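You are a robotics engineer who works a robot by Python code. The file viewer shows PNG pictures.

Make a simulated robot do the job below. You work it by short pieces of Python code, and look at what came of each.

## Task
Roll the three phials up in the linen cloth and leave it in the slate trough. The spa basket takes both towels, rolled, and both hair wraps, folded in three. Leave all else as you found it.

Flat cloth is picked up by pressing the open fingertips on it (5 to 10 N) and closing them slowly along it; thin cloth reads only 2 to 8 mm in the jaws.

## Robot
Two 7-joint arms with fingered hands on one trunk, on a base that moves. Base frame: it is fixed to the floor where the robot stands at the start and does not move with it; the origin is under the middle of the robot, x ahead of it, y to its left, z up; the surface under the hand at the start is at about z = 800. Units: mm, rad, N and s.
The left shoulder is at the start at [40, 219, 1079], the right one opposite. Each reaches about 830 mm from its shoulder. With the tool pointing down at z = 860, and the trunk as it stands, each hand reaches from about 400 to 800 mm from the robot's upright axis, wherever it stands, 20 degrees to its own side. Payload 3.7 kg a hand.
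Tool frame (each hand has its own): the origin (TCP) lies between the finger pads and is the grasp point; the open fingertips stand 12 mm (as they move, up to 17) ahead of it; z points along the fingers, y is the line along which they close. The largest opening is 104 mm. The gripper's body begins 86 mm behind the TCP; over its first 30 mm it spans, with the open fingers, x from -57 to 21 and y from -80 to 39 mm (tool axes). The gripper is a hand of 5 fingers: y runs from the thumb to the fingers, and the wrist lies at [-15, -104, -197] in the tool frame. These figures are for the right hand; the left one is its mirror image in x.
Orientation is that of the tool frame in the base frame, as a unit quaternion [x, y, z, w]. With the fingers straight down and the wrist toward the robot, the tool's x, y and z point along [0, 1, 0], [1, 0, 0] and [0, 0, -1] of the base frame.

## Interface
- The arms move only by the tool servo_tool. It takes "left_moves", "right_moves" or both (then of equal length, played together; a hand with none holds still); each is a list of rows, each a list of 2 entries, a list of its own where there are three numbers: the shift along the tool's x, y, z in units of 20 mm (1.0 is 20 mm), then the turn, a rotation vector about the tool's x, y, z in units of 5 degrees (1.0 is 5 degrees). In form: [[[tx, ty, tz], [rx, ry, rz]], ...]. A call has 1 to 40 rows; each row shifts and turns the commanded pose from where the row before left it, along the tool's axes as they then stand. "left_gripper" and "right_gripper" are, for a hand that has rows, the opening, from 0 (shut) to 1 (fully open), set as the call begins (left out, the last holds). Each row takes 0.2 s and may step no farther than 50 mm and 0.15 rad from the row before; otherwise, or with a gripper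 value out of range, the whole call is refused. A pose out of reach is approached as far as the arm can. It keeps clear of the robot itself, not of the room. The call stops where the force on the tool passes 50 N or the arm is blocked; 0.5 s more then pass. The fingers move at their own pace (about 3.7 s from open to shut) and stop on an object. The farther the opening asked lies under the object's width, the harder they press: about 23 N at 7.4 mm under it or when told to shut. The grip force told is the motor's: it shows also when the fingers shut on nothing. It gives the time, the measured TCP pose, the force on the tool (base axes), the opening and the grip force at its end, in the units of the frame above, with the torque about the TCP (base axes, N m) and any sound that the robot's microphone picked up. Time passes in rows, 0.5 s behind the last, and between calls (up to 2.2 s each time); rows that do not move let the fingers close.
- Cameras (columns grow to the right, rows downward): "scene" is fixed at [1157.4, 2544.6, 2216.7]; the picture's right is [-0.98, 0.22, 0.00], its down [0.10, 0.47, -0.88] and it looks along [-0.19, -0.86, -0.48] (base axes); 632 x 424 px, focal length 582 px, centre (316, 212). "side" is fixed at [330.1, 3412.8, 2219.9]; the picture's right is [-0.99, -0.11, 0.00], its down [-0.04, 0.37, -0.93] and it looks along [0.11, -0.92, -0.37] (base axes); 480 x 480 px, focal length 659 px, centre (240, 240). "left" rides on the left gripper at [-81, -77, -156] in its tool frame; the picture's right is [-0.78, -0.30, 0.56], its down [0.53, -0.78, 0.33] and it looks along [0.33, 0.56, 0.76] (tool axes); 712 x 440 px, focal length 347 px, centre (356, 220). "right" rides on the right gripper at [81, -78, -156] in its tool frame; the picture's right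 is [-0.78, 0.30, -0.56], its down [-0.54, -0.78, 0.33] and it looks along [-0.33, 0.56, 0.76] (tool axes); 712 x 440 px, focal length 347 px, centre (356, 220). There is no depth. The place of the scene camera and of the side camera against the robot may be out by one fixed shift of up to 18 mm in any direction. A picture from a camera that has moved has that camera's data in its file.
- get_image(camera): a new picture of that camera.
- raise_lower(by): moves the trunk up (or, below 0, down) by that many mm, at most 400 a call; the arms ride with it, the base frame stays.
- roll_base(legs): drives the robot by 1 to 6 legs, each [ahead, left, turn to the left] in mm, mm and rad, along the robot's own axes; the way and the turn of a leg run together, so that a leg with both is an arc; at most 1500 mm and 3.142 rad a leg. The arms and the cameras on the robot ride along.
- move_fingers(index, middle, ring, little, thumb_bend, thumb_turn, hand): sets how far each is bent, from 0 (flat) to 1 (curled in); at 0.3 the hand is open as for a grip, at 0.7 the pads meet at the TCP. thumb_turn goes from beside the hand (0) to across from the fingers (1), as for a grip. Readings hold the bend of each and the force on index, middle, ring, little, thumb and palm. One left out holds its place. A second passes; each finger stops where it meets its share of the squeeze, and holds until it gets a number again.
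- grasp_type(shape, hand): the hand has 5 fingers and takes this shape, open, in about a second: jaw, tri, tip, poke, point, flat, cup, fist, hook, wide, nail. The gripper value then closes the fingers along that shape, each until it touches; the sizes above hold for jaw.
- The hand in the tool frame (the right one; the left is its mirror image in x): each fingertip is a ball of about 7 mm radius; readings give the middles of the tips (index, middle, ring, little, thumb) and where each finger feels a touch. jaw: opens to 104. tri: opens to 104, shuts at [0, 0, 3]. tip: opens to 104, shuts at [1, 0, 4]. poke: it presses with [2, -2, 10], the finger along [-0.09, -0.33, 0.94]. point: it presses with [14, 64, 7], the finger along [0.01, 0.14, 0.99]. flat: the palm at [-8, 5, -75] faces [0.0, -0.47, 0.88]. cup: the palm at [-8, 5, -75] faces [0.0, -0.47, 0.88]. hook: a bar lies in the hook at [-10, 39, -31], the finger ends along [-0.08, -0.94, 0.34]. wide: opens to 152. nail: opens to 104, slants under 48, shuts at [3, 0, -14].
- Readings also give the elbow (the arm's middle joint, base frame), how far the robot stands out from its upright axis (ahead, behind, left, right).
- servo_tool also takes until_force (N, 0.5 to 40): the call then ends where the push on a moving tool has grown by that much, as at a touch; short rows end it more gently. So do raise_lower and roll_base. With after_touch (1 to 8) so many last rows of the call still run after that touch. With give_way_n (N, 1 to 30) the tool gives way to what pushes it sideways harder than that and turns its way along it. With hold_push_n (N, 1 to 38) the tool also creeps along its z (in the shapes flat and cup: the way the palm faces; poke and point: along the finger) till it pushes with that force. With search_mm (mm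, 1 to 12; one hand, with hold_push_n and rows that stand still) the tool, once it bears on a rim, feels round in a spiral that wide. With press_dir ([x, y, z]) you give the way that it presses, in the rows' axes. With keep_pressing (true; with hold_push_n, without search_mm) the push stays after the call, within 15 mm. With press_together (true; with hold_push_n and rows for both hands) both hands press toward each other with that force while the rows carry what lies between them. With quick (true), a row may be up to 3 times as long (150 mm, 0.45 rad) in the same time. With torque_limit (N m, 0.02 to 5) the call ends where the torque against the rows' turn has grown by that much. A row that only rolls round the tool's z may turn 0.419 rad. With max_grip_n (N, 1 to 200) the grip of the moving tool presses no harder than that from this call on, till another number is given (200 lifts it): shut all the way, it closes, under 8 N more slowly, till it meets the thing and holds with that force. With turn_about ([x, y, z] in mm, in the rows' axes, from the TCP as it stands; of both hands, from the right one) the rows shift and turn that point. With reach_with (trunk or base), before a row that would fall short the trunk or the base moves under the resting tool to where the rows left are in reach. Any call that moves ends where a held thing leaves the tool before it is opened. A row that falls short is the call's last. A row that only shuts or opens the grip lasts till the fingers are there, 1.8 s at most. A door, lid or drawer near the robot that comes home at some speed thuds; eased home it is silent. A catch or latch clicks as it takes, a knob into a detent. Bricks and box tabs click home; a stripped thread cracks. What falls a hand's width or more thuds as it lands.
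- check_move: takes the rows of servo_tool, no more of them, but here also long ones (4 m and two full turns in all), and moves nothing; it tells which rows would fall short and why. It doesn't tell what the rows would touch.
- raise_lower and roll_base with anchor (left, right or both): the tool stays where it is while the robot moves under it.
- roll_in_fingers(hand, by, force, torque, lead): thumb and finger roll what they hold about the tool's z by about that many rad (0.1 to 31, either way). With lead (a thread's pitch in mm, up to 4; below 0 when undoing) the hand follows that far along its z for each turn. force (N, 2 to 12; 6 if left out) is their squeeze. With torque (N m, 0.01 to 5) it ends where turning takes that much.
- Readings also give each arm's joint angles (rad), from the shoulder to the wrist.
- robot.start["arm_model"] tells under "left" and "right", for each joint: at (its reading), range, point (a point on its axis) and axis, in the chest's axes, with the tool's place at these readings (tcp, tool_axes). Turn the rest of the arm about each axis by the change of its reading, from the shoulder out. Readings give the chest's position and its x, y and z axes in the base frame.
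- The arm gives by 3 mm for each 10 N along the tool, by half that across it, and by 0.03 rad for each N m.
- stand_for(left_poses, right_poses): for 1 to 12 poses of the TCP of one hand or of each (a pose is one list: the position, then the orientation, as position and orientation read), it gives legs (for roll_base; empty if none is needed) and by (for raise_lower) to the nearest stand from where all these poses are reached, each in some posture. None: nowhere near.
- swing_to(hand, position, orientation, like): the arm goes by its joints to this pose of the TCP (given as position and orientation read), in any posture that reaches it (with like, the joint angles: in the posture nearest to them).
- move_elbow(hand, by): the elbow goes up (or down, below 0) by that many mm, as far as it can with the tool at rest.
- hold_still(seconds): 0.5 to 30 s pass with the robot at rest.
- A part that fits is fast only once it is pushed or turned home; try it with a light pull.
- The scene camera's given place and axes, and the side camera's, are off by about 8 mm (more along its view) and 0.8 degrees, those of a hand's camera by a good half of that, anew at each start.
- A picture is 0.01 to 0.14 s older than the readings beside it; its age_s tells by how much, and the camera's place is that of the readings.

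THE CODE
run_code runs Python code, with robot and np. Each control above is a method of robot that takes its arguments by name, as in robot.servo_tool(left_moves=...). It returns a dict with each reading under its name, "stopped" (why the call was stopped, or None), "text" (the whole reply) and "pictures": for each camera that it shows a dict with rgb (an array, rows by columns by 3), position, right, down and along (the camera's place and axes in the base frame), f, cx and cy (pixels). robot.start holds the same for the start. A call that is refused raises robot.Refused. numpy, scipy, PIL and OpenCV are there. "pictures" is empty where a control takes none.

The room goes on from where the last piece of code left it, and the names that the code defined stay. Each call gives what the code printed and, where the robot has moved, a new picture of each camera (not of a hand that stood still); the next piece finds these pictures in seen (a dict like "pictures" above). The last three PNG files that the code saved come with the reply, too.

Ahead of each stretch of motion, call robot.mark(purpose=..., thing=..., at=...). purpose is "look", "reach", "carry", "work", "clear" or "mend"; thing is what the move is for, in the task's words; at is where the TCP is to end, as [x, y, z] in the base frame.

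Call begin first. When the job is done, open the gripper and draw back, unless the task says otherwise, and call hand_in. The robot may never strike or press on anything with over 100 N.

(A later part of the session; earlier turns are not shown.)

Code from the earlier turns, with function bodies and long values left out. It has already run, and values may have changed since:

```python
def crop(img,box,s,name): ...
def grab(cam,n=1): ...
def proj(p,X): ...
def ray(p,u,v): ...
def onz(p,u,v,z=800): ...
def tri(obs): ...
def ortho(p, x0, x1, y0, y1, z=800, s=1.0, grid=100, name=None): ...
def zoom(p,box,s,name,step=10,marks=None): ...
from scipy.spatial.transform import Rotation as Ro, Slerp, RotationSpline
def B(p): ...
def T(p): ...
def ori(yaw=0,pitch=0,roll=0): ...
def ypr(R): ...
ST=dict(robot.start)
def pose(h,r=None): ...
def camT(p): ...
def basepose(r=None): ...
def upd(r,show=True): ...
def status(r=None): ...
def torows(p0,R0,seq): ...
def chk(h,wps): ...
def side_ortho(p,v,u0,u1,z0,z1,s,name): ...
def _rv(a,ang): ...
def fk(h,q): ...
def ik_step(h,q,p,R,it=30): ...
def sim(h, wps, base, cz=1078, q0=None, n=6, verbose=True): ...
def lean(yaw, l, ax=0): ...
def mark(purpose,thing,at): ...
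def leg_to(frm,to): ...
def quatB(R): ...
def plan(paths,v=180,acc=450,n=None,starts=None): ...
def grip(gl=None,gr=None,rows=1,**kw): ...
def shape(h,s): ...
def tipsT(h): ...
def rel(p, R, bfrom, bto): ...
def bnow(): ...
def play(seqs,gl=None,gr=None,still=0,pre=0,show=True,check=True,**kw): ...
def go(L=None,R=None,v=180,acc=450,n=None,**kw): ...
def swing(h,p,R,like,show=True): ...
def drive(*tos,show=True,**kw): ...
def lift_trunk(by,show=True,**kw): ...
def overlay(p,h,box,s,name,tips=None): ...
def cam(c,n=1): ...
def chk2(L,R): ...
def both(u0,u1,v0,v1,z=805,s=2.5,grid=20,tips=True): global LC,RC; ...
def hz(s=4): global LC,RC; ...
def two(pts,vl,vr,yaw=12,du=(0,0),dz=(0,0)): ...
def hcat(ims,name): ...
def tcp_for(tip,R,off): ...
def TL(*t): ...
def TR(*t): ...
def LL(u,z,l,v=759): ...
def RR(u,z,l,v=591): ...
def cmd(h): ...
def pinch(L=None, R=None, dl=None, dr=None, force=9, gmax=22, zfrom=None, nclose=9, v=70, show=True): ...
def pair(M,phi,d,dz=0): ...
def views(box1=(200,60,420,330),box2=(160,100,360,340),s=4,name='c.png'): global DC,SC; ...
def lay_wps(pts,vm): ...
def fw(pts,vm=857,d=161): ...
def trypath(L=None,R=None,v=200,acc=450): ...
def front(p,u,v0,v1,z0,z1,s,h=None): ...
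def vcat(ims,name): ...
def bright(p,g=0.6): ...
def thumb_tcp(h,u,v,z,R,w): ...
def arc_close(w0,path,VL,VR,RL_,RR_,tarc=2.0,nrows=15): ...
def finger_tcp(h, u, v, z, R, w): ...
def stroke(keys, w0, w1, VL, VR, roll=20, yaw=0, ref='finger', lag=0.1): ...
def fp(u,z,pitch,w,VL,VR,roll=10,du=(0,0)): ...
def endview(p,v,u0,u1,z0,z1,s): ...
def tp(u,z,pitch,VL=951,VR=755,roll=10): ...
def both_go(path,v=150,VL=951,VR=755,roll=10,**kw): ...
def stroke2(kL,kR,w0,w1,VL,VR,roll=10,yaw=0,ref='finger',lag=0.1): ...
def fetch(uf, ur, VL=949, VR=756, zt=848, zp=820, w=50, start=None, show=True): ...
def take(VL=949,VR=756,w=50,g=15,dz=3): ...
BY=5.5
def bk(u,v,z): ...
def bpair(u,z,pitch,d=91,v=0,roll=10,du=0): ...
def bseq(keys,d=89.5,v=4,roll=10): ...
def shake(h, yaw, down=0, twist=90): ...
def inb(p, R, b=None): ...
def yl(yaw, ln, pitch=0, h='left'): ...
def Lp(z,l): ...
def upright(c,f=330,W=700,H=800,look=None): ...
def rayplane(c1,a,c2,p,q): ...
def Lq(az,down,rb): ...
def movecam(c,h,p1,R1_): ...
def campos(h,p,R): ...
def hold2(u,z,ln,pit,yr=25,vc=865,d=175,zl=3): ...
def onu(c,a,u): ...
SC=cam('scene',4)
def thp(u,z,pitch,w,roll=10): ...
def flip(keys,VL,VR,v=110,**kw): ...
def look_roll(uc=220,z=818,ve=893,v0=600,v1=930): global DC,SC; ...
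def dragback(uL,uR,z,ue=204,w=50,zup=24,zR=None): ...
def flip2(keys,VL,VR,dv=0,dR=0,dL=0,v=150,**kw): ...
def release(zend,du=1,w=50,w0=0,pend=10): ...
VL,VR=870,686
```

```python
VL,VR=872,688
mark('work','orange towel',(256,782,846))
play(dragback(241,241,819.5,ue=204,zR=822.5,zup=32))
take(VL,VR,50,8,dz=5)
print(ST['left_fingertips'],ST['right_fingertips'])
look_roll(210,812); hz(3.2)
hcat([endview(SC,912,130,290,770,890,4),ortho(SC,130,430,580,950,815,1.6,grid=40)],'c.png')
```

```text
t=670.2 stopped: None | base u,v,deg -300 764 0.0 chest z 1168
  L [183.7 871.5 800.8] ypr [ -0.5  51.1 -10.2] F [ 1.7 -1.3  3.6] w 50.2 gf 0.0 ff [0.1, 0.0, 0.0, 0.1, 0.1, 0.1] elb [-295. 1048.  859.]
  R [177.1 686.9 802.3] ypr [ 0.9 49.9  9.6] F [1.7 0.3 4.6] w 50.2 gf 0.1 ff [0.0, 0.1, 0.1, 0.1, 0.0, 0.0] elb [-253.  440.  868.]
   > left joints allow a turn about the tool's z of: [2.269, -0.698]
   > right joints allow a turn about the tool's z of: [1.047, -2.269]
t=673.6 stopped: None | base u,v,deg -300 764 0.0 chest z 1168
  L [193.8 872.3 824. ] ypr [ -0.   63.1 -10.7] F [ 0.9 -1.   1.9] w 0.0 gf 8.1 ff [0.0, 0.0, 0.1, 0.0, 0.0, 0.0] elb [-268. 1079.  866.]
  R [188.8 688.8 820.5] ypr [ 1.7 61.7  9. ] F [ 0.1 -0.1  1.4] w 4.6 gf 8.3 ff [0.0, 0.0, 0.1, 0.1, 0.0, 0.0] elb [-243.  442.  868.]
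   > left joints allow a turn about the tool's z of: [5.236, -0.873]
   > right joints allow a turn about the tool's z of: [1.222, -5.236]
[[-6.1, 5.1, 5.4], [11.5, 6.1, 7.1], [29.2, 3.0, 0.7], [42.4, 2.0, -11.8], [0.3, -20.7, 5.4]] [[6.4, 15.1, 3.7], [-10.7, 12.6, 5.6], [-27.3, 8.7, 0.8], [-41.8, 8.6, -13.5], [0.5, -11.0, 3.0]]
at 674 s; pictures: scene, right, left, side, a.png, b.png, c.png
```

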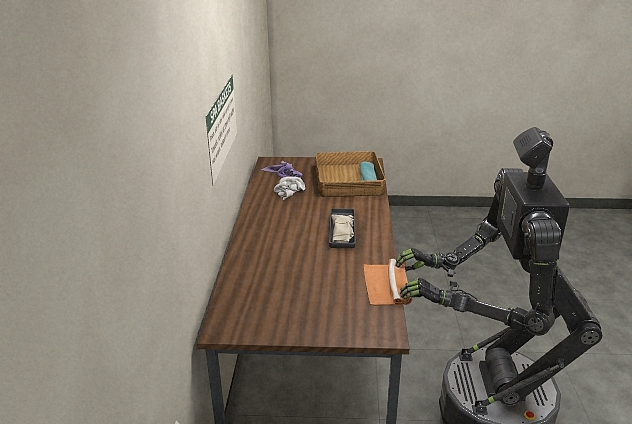

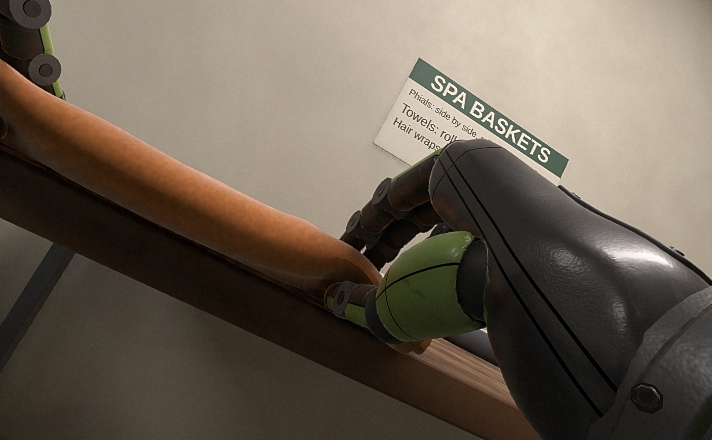

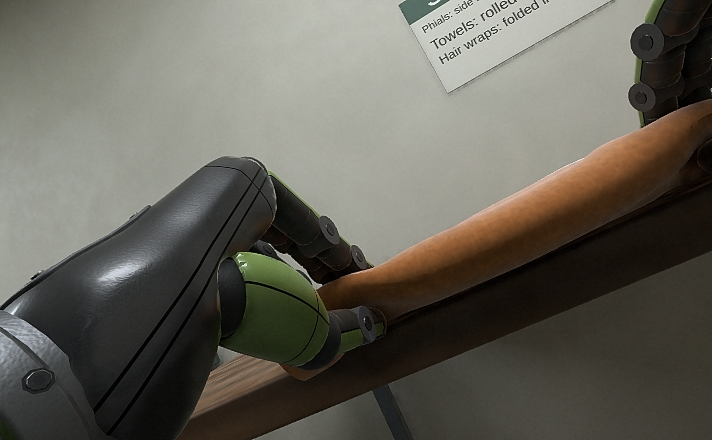

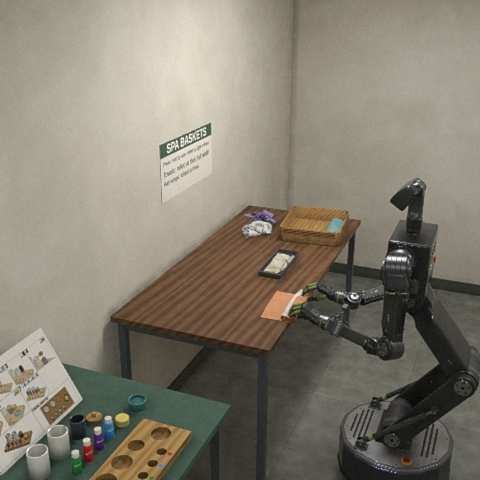

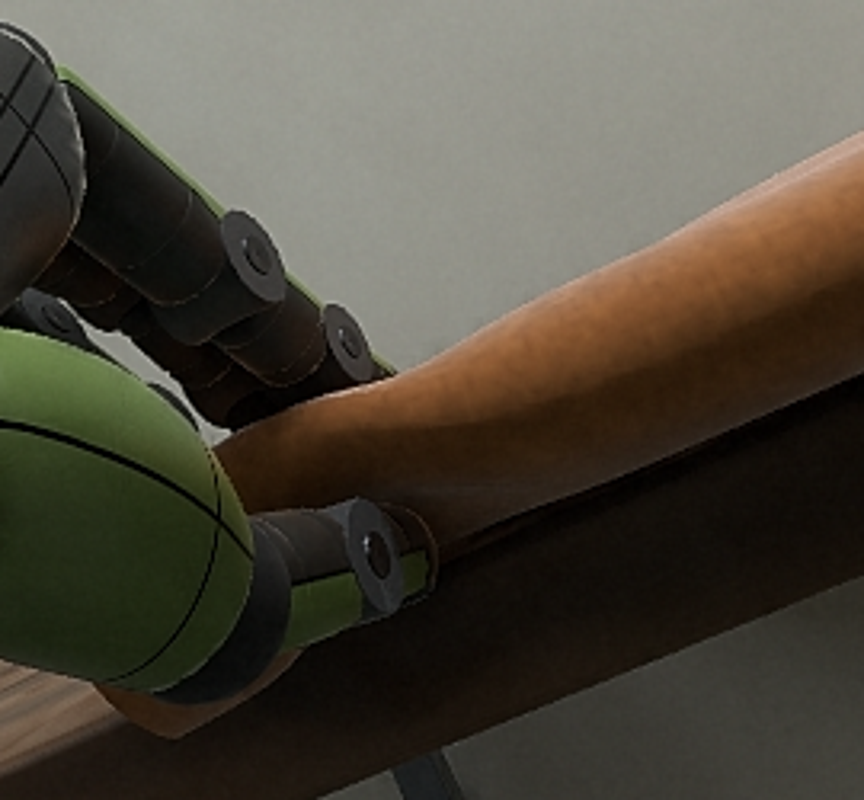

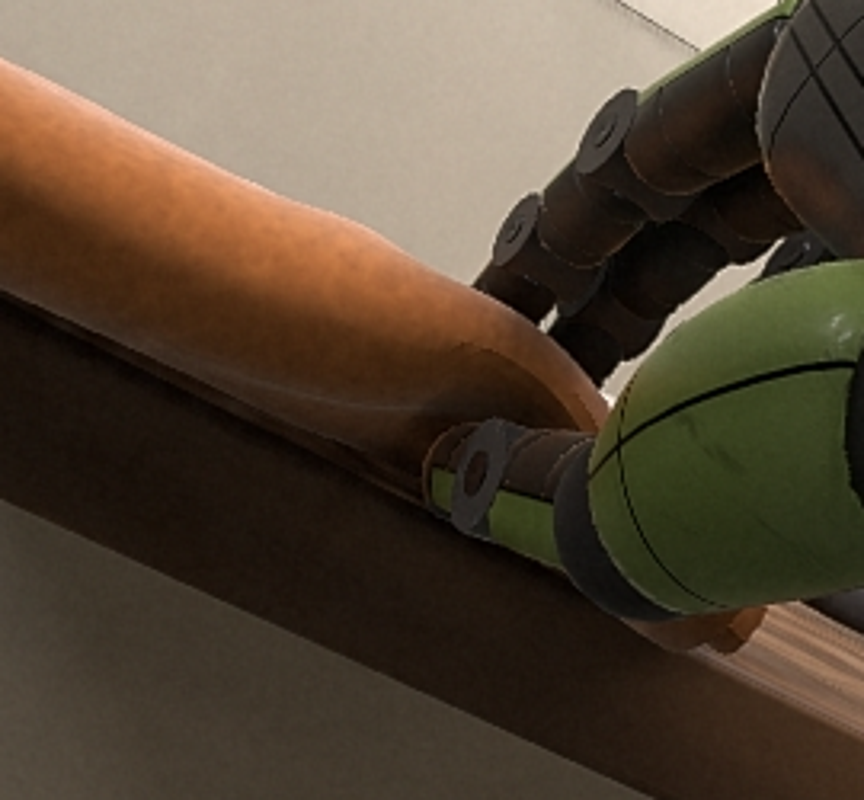

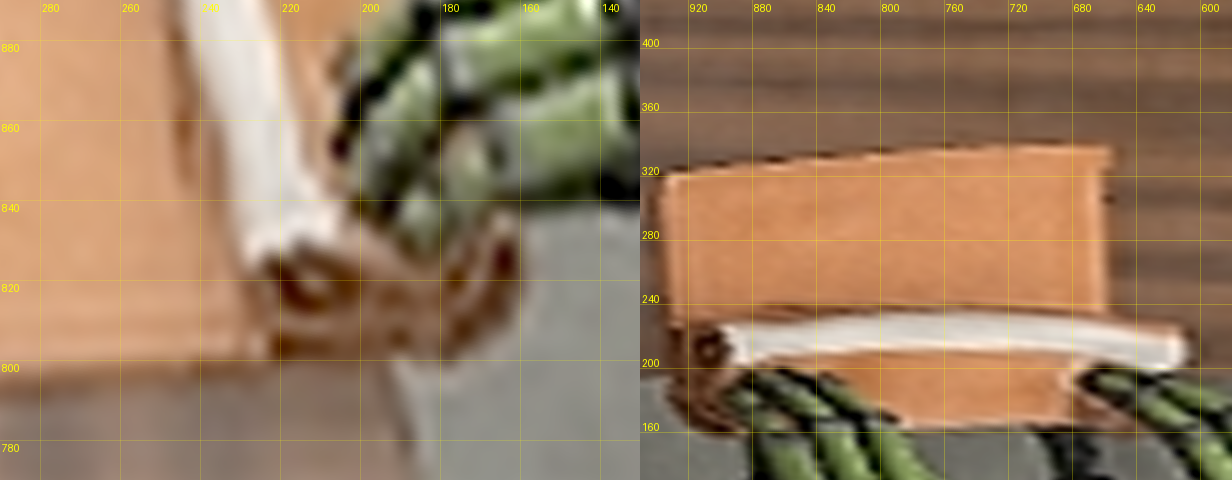

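```python
flip2([(181,829,58),(192,852,34),(222,867,2),(255,860,-23),(271,848,-33)],VL,VR+1,dv=6,dR=7)
print(ST['left_fingertips'],ST['right_fingertips'])
VL,VR=878,695
release(843,du=3)
look_roll(260,832,ve=916)
```

```text
t=678.4 stopped: None | base u,v,deg -300 764 0.0 chest z 1168
  L [276.5 877.5 848.5] ypr [ -0.5 -32.1 -10.1] F [ 0.7 -1.1 -0.4] w 0.0 gf 8.5 ff [0.1, 0.0, 0.0, 0.0, 0.1, 0.0] elb [  15. 1025. 1014.]
  R [277.4 695.5 843.7] ypr [  0.5 -33.3   9.8] F [-0.   0.5  0. ] w 4.6 gf 7.9 ff [0.1, 0.1, 0.0, 0.0, 0.1, 0.0] elb [  24.  531. 1028.]
   > left joints allow a turn about the tool's z of: [0.873, -0.873]
   > right joints allow a turn about the tool's z of: [0.698, -0.873]
[[-6.1, 4.4, 3.3], [11.0, 4.6, 4.6], [27.9, 0.2, -0.1], [42.4, 2.0, -11.8], [-0.2, -21.1, 5.0]] [[5.2, 14.2, 3.8], [-10.6, 11.6, 4.9], [-27.0, 6.0, -0.8], [-41.8, 8.6, -13.5], [1.7, -9.8, 3.8]]
t=680.7 stopped: None | base u,v,deg -300 764 0.0 chest z 1168
  L [289.9 878.2 851.8] ypr [ -0.4  10.9 -10.2] F [ 0.5 -0.8 -0.3] w 49.8 gf 0.1 ff [0.0, 0.0, 0.1, 0.0, 0.1, 0.1] elb [ -77. 1093.  932.]
  R [301.  694.7 848.6] ypr [0.3 9.4 9.8] F [0.  0.3 0.2] w 49.8 gf 0.1 ff [0.1, 0.0, 0.0, 0.1, 0.0, 0.0] elb [-50. 461. 945.]
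   > left joints allow a turn about the tool's z of: [2.269, -2.443]
   > right joints allow a turn about the tool's z of: [2.094, -2.094]
at 681 s; pictures: scene, right, left, side, c.png, a.png, b.png
```

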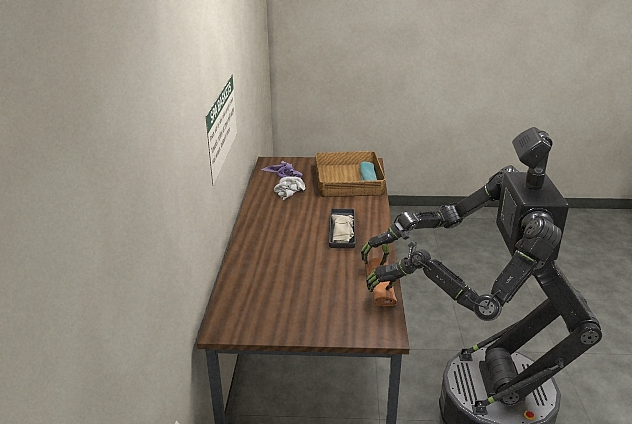

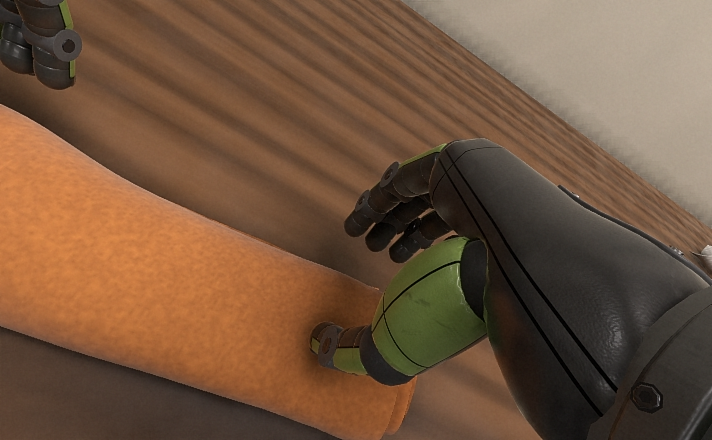

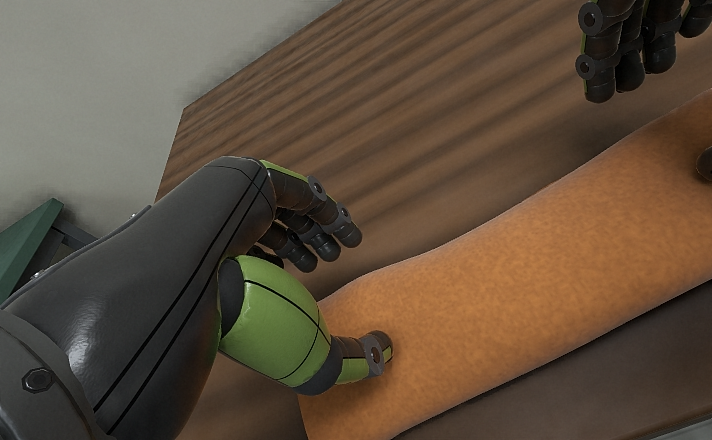

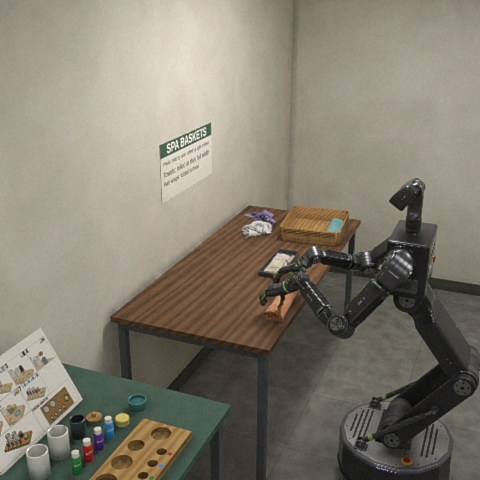

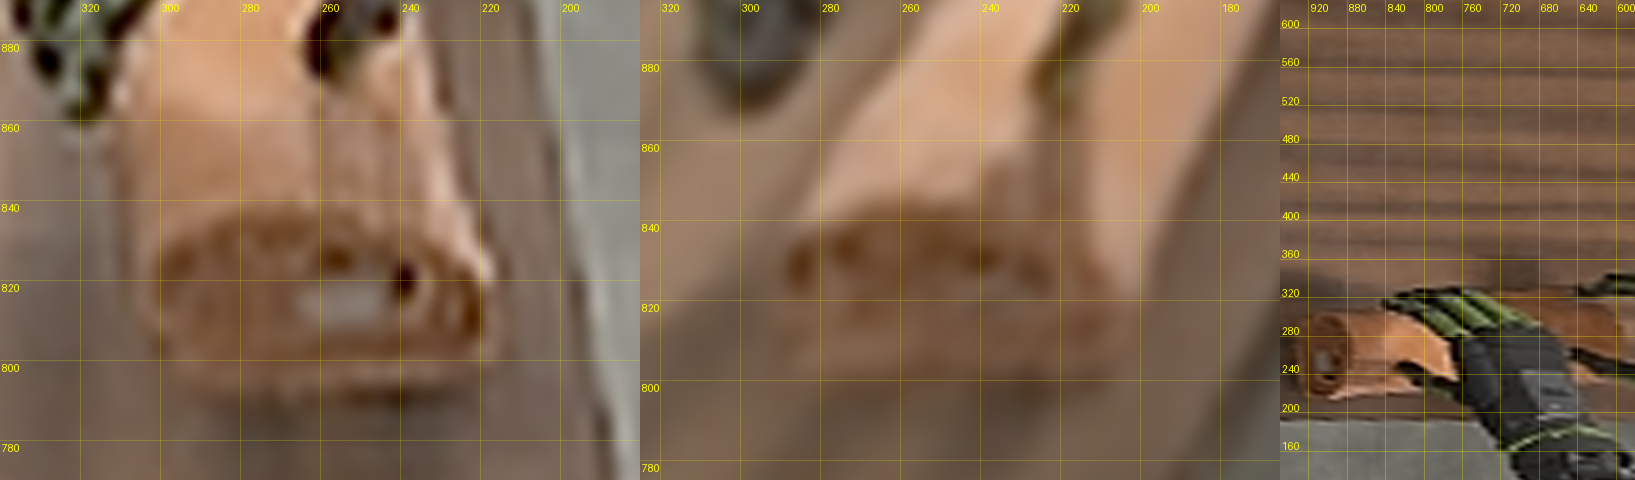

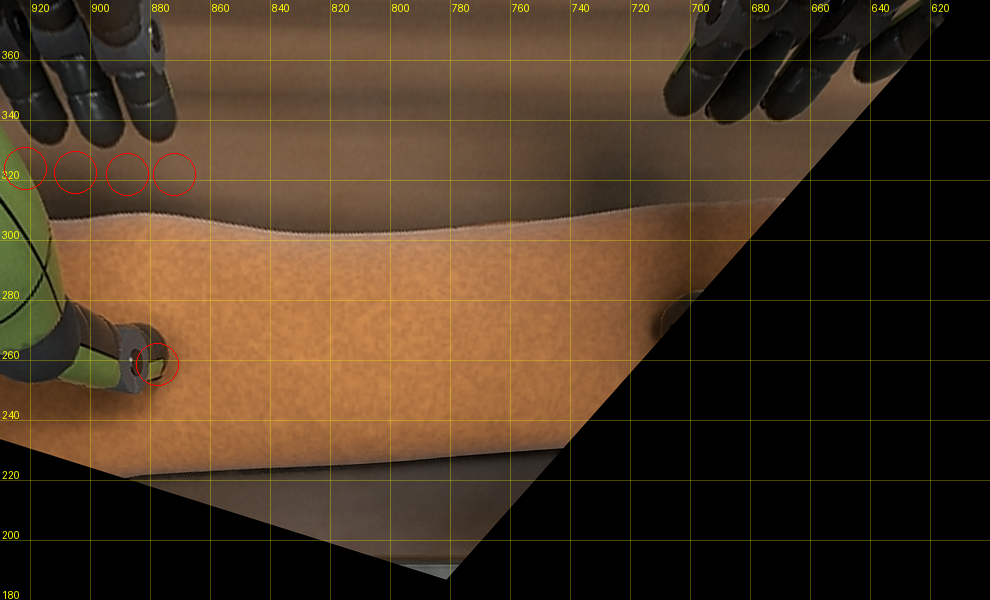

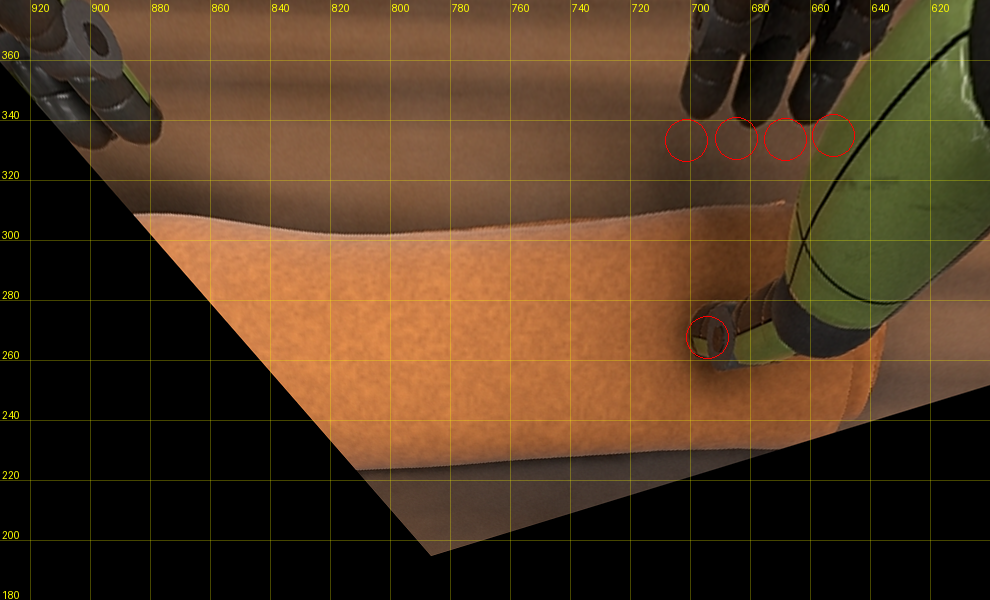

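```python
VL,VR=871,689
def two(uL,uR,z,p,zL=None): return tp(uL,zL or z,p,VL,VR)[0],tp(uR,z,p,VL,VR)[1]
W=[two(280,290,866,10),two(264,271,864,9),two(264,271,826,8,824)]
mark('reach','orange towel',(267,780,825))
go(L=[w[0] for w in W],R=[w[1] for w in W],v=45,acc=200,gl=95/104,gr=95/104)
look_roll(262,826,ve=916)
```

```text
t=683.3 stopped: None | base u,v,deg -300 764 0.0 chest z 1168
  L [269.4 870.5 824.1] ypr [ -0.4   8.6 -10.3] F [ 0.7 -0.5  0. ] w 95.7 gf 0.1 ff [0.1, 0.1, 0.1, 0.1, 0.0, 0.0] elb [ -92. 1090.  921.]
  R [269.8 689.4 823.3] ypr [0.3 7.3 9.7] F [0.2 0.3 0.1] w 96.4 gf 0.0 ff [0.0, 0.0, 0.0, 0.0, 0.0, 0.0] elb [-71. 448. 932.]
   > left joints allow a turn about the tool's z of: [2.443, -2.618]
   > right joints allow a turn about the tool's z of: [2.269, -2.269]
at 683 s; pictures: scene, right, left, side, c.png, a.png, b.png
```

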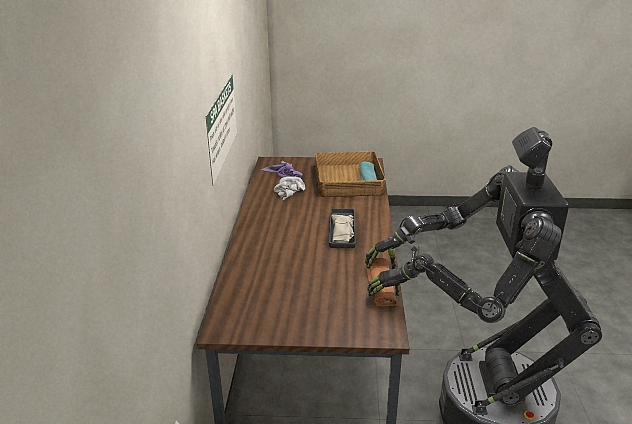

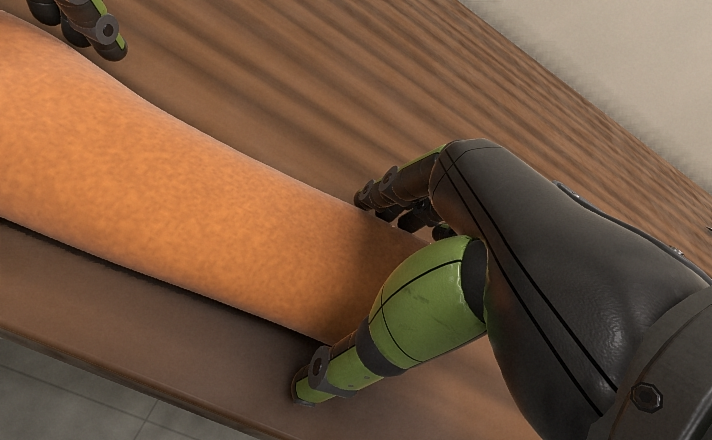

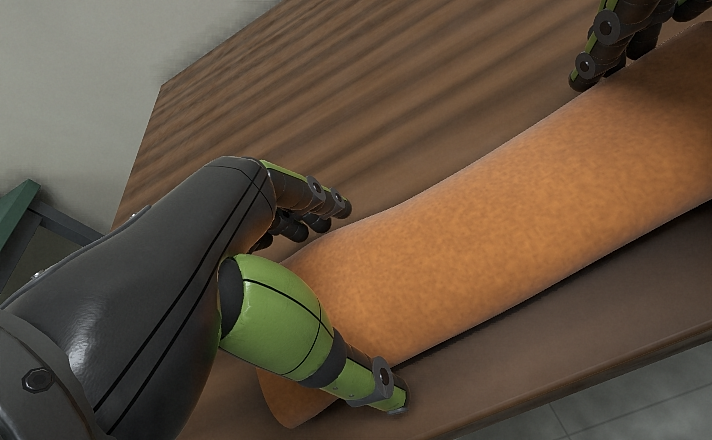

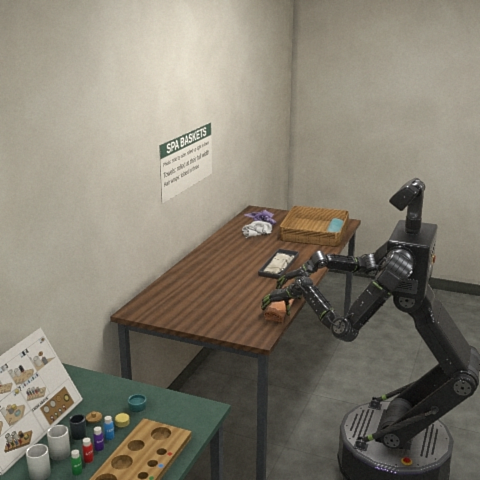

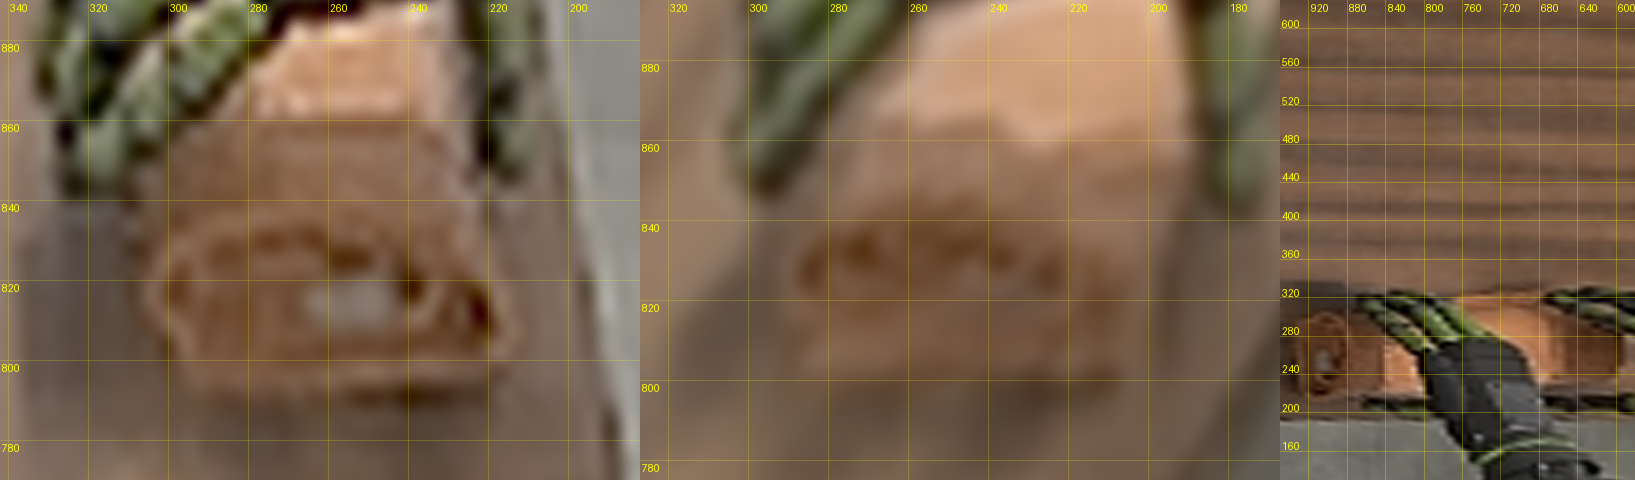

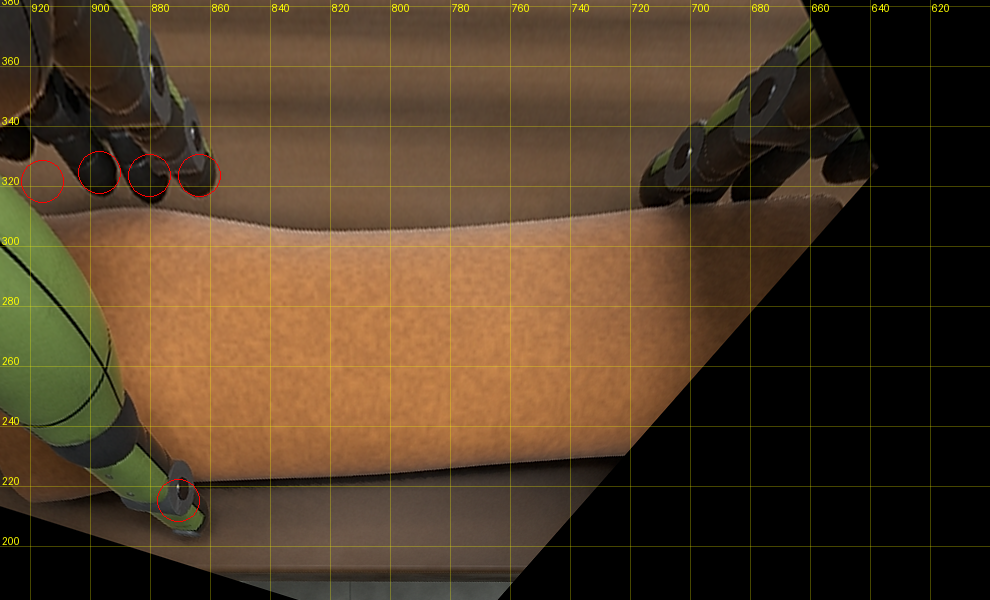

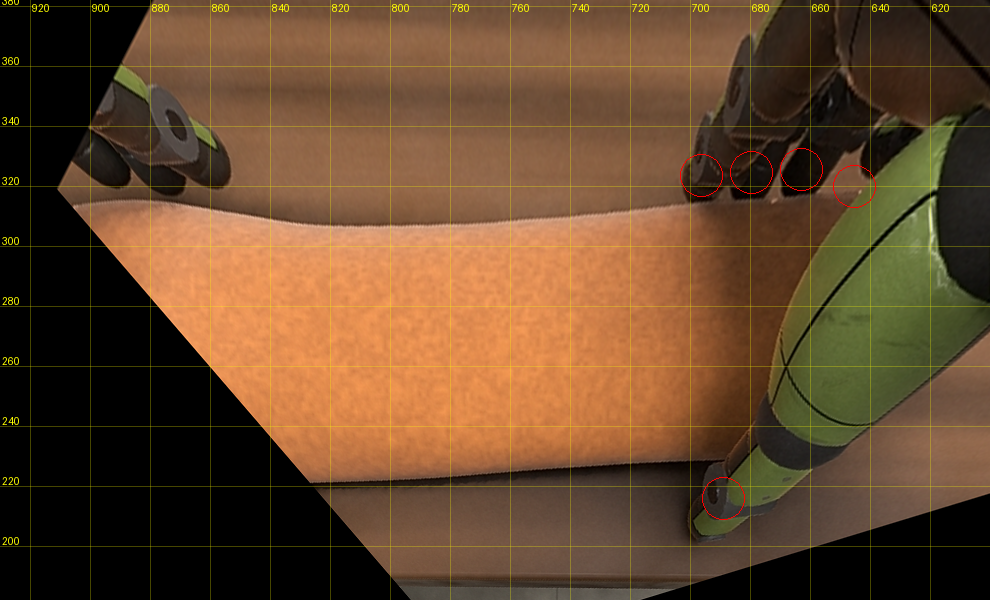

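```python
import inspect
status()
```

```text
t=683.3 stopped: None | base u,v,deg -300 764 0.0 chest z 1168
  L [269.4 870.5 824.1] ypr [ -0.4   8.6 -10.3] F [ 0.7 -0.5  0. ] w 95.7 gf 0.1 ff [0.1, 0.1, 0.1, 0.1, 0.0, 0.0] elb [ -92. 1090.  921.]
  R [269.8 689.4 823.3] ypr [0.3 7.3 9.7] F [0.2 0.3 0.1] w 96.4 gf 0.0 ff [0.0, 0.0, 0.0, 0.0, 0.0, 0.0] elb [-71. 448. 932.]
   > left joints allow a turn about the tool's z of: [2.443, -2.618]
   > right joints allow a turn about the tool's z of: [2.269, -2.269]
at 683 s; pictures: none, as the robot has not moved
```

```python
from PIL import Image
p=robot.get_image(camera='scene')['pictures']['scene']
Image.fromarray(p['rgb']).resize((1264,848),Image.LANCZOS).save('a.png')
p2=robot.get_image(camera='side')['pictures']['side']
Image.fromarray(p2['rgb']).resize((960,960),Image.LANCZOS).save('b.png')
```

```text
at 683 s; pictures: a.png, b.png
```

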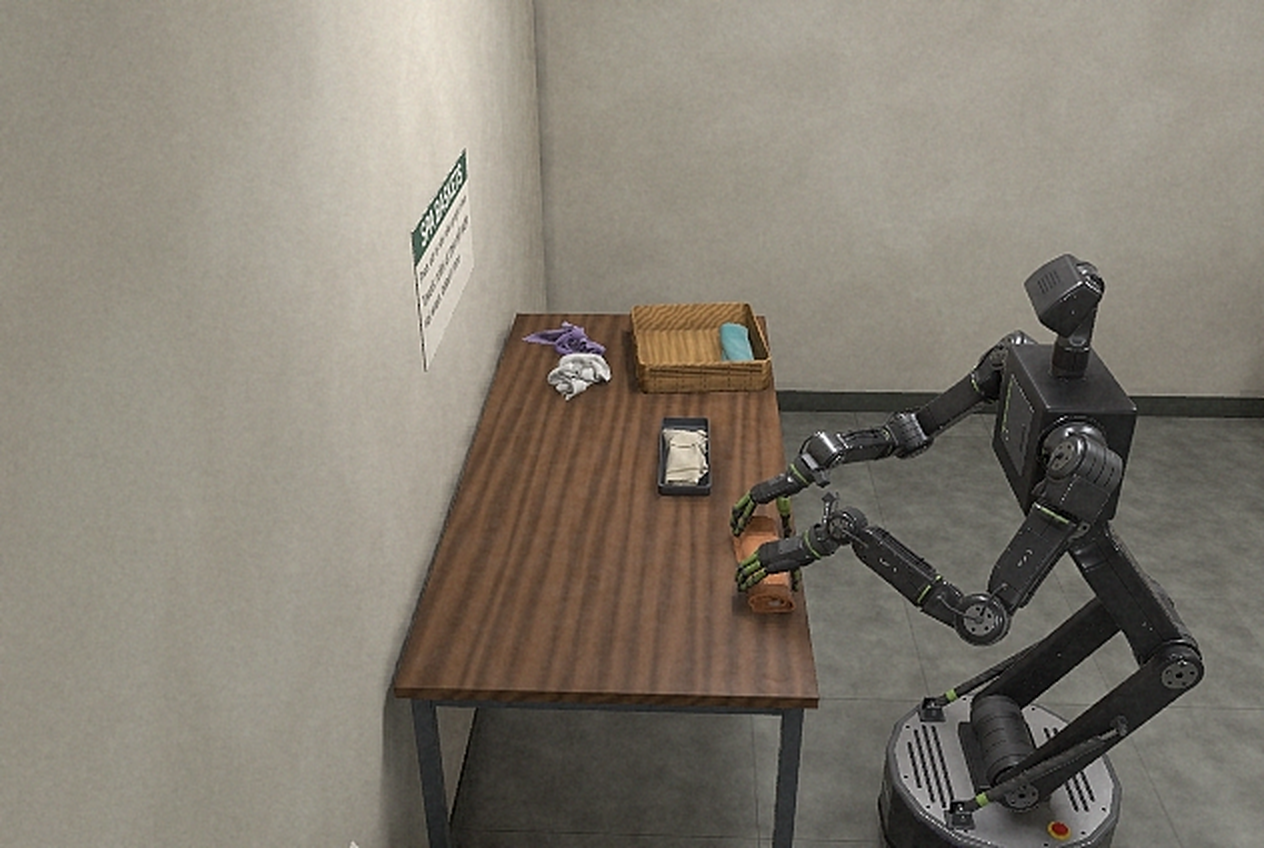

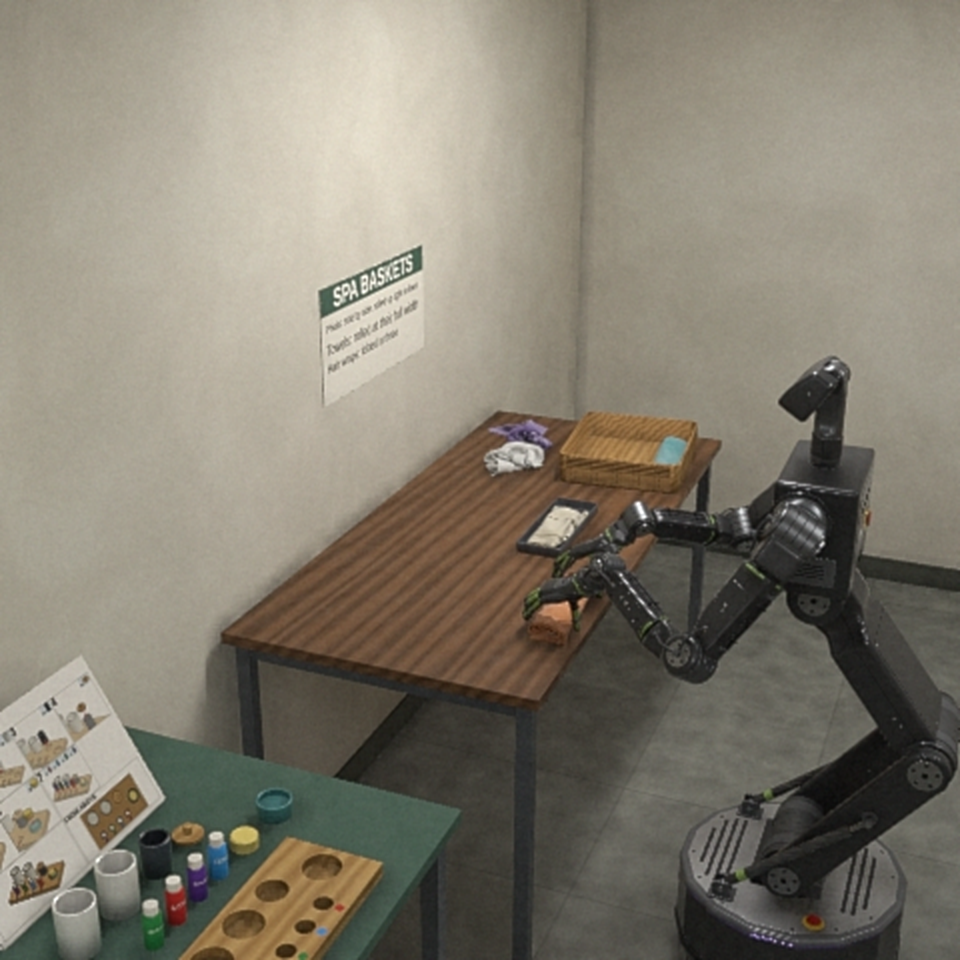

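```python
mark('reach','orange towel',(270,780,824))
r=grip(gl=0,gr=0,rows=12,max_grip_n=5)
for h in('left','right'): print(tipsT(h).round())
views()
```

```text
t=689.6 stopped: None | base u,v,deg -300 764 0.0 chest z 1168
  L [269.6 869.8 825.2] ypr [ -0.4   8.7 -10.4] F [ 2.1 -2.8  2.7] w 12.2 gf 4.6 ff [0.0, 0.0, 0.0, 0.0, 0.0, 0.1] elb [ -91. 1089.  921.]
  R [269.5 689.1 823.9] ypr [0.3 7.4 9.8] F [-0.2  2.4  2.4] w 43.2 gf 5.3 ff [0.0, 0.0, 0.0, 0.0, 0.0, 0.0] elb [-71. 447. 932.]
   > left joints allow a turn about the tool's z of: [2.443, -2.618]
   > right joints allow a turn about the tool's z of: [2.269, -2.269]
[[273. 863. 823.]
 [278. 879. 821.]
 [273. 897. 819.]
 [312. 914. 837.]
 [242. 868. 818.]]
[[322. 696. 827.]
 [281. 678. 818.]
 [296. 663. 822.]
 [312. 645. 834.]
 [247. 691. 818.]]
at 690 s; pictures: scene, right, left, side, c.png
```

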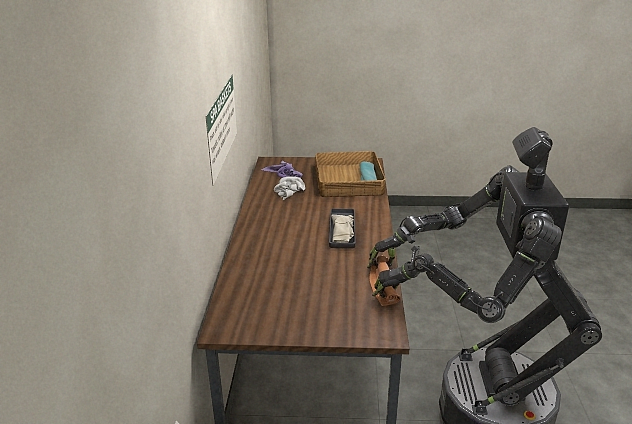

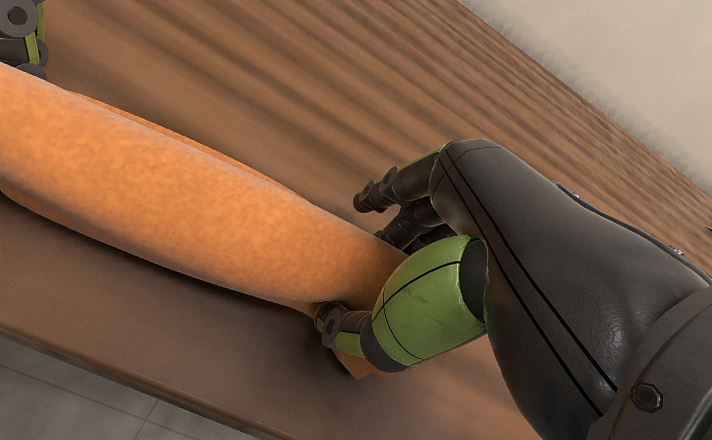

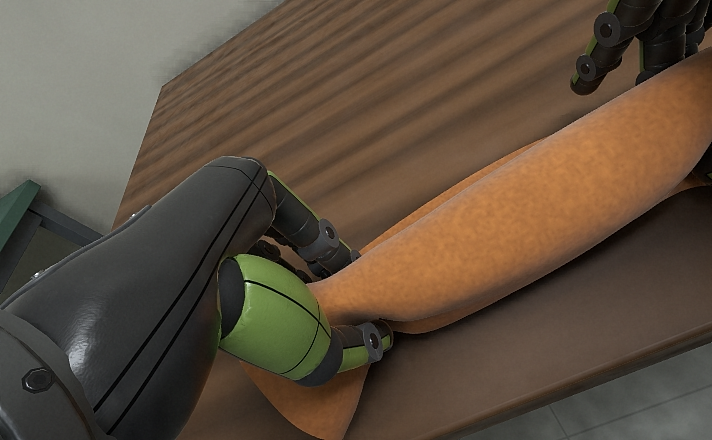

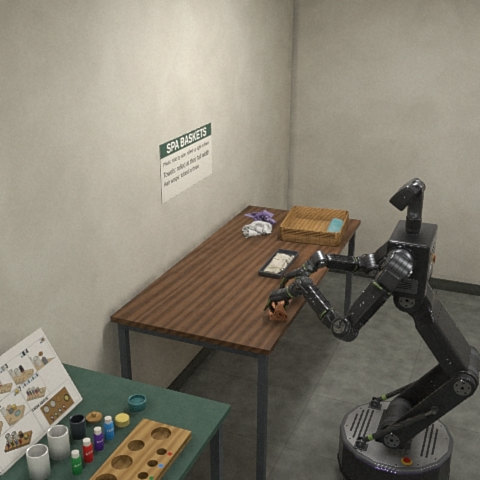

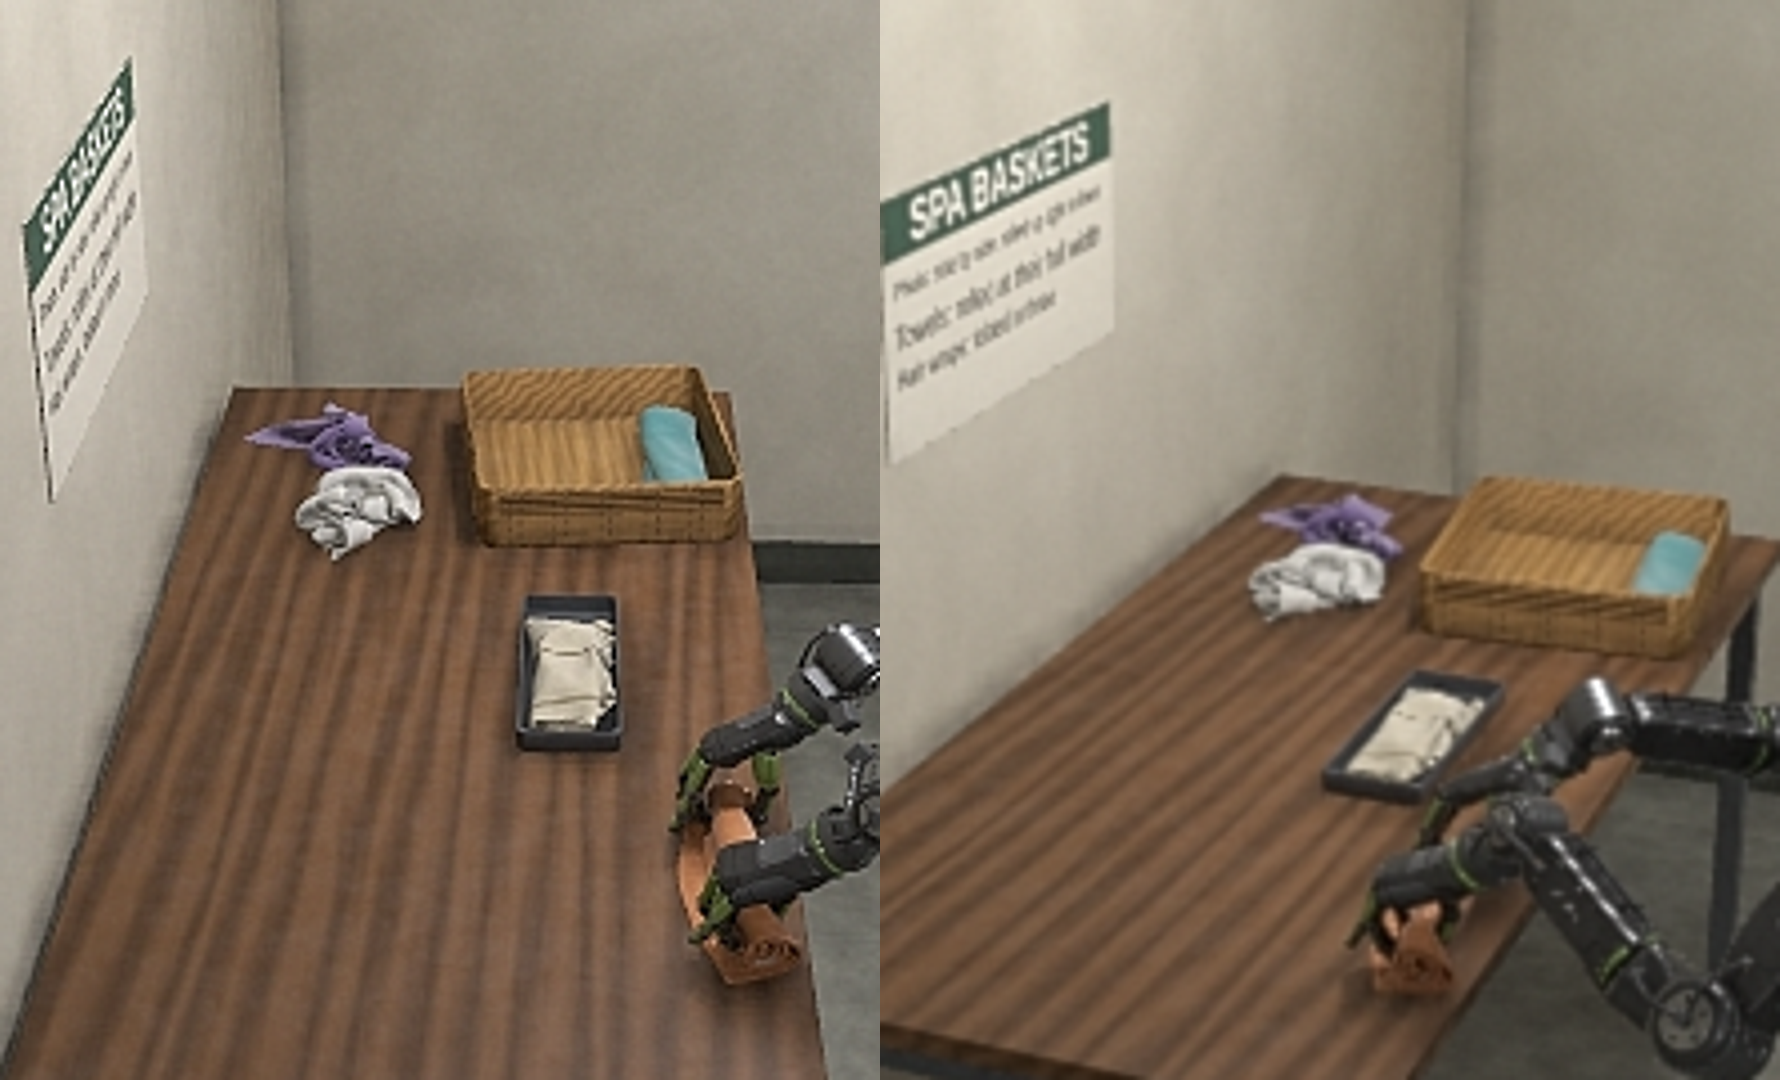

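```python
print(bk(25,0,0), bk(25,0,0)-Ro.from_euler('z',BY,degrees=True).apply([590,0,0]))
mark('carry','orange towel',tuple(bk(-45,0,845)))
W=[tp(270,850,8,871,689),tp(280,920,8,871,689),tp(290,1005,8,871,689)]
W=[((np.array([u,870,z]),ori(0,8,-10)),(np.array([u,689.5,z-1]),ori(0,8,10))) for u,z in((271,850),(280,920),(290,1005))]
r=go(L=[w[0] for w in W],R=[w[1] for w in W],v=160,acc=300)
for h in('left','right'): print(tipsT(h).round())
views((320,170,470,330),(230,220,380,360),5)
```

```text
[ 423.9 -204.6    0. ] [-163.4 -261.2    0. ]
t=691.9 stopped: None | base u,v,deg -300 764 0.0 chest z 1167
  L [ 287.7  870.8 1005.2] ypr [ -0.4   8.7 -10.5] F [ 0.7 -2.2 -0.9] w 11.9 gf 5.5 ff [0.0, 0.0, 0.0, 0.0, 0.0, 0.0] elb [ -11. 1078.  994.]
  R [ 291.5  692.  1003.9] ypr [0.4 7.3 9.9] F [ 0.2  1.8 -0.3] w 42.9 gf 5.3 ff [0.0, 0.0, 0.0, 0.0, 0.0, 0.0] elb [   4.  464. 1009.]
   > left joints allow a turn about the tool's z of: [2.443, -2.443]
   > right joints allow a turn about the tool's z of: [2.094, -2.269]
[[ 290.  864. 1003.]
 [ 296.  880. 1001.]
 [ 290.  898. 1000.]
 [ 330.  915. 1017.]
 [ 262.  870.  998.]]
[[ 344.  699. 1007.]
 [ 303.  682.  999.]
 [ 319.  667. 1003.]
 [ 334.  648. 1014.]
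 [ 269.  694.  998.]]
at 693 s; pictures: scene, right, left, side, c.png
```

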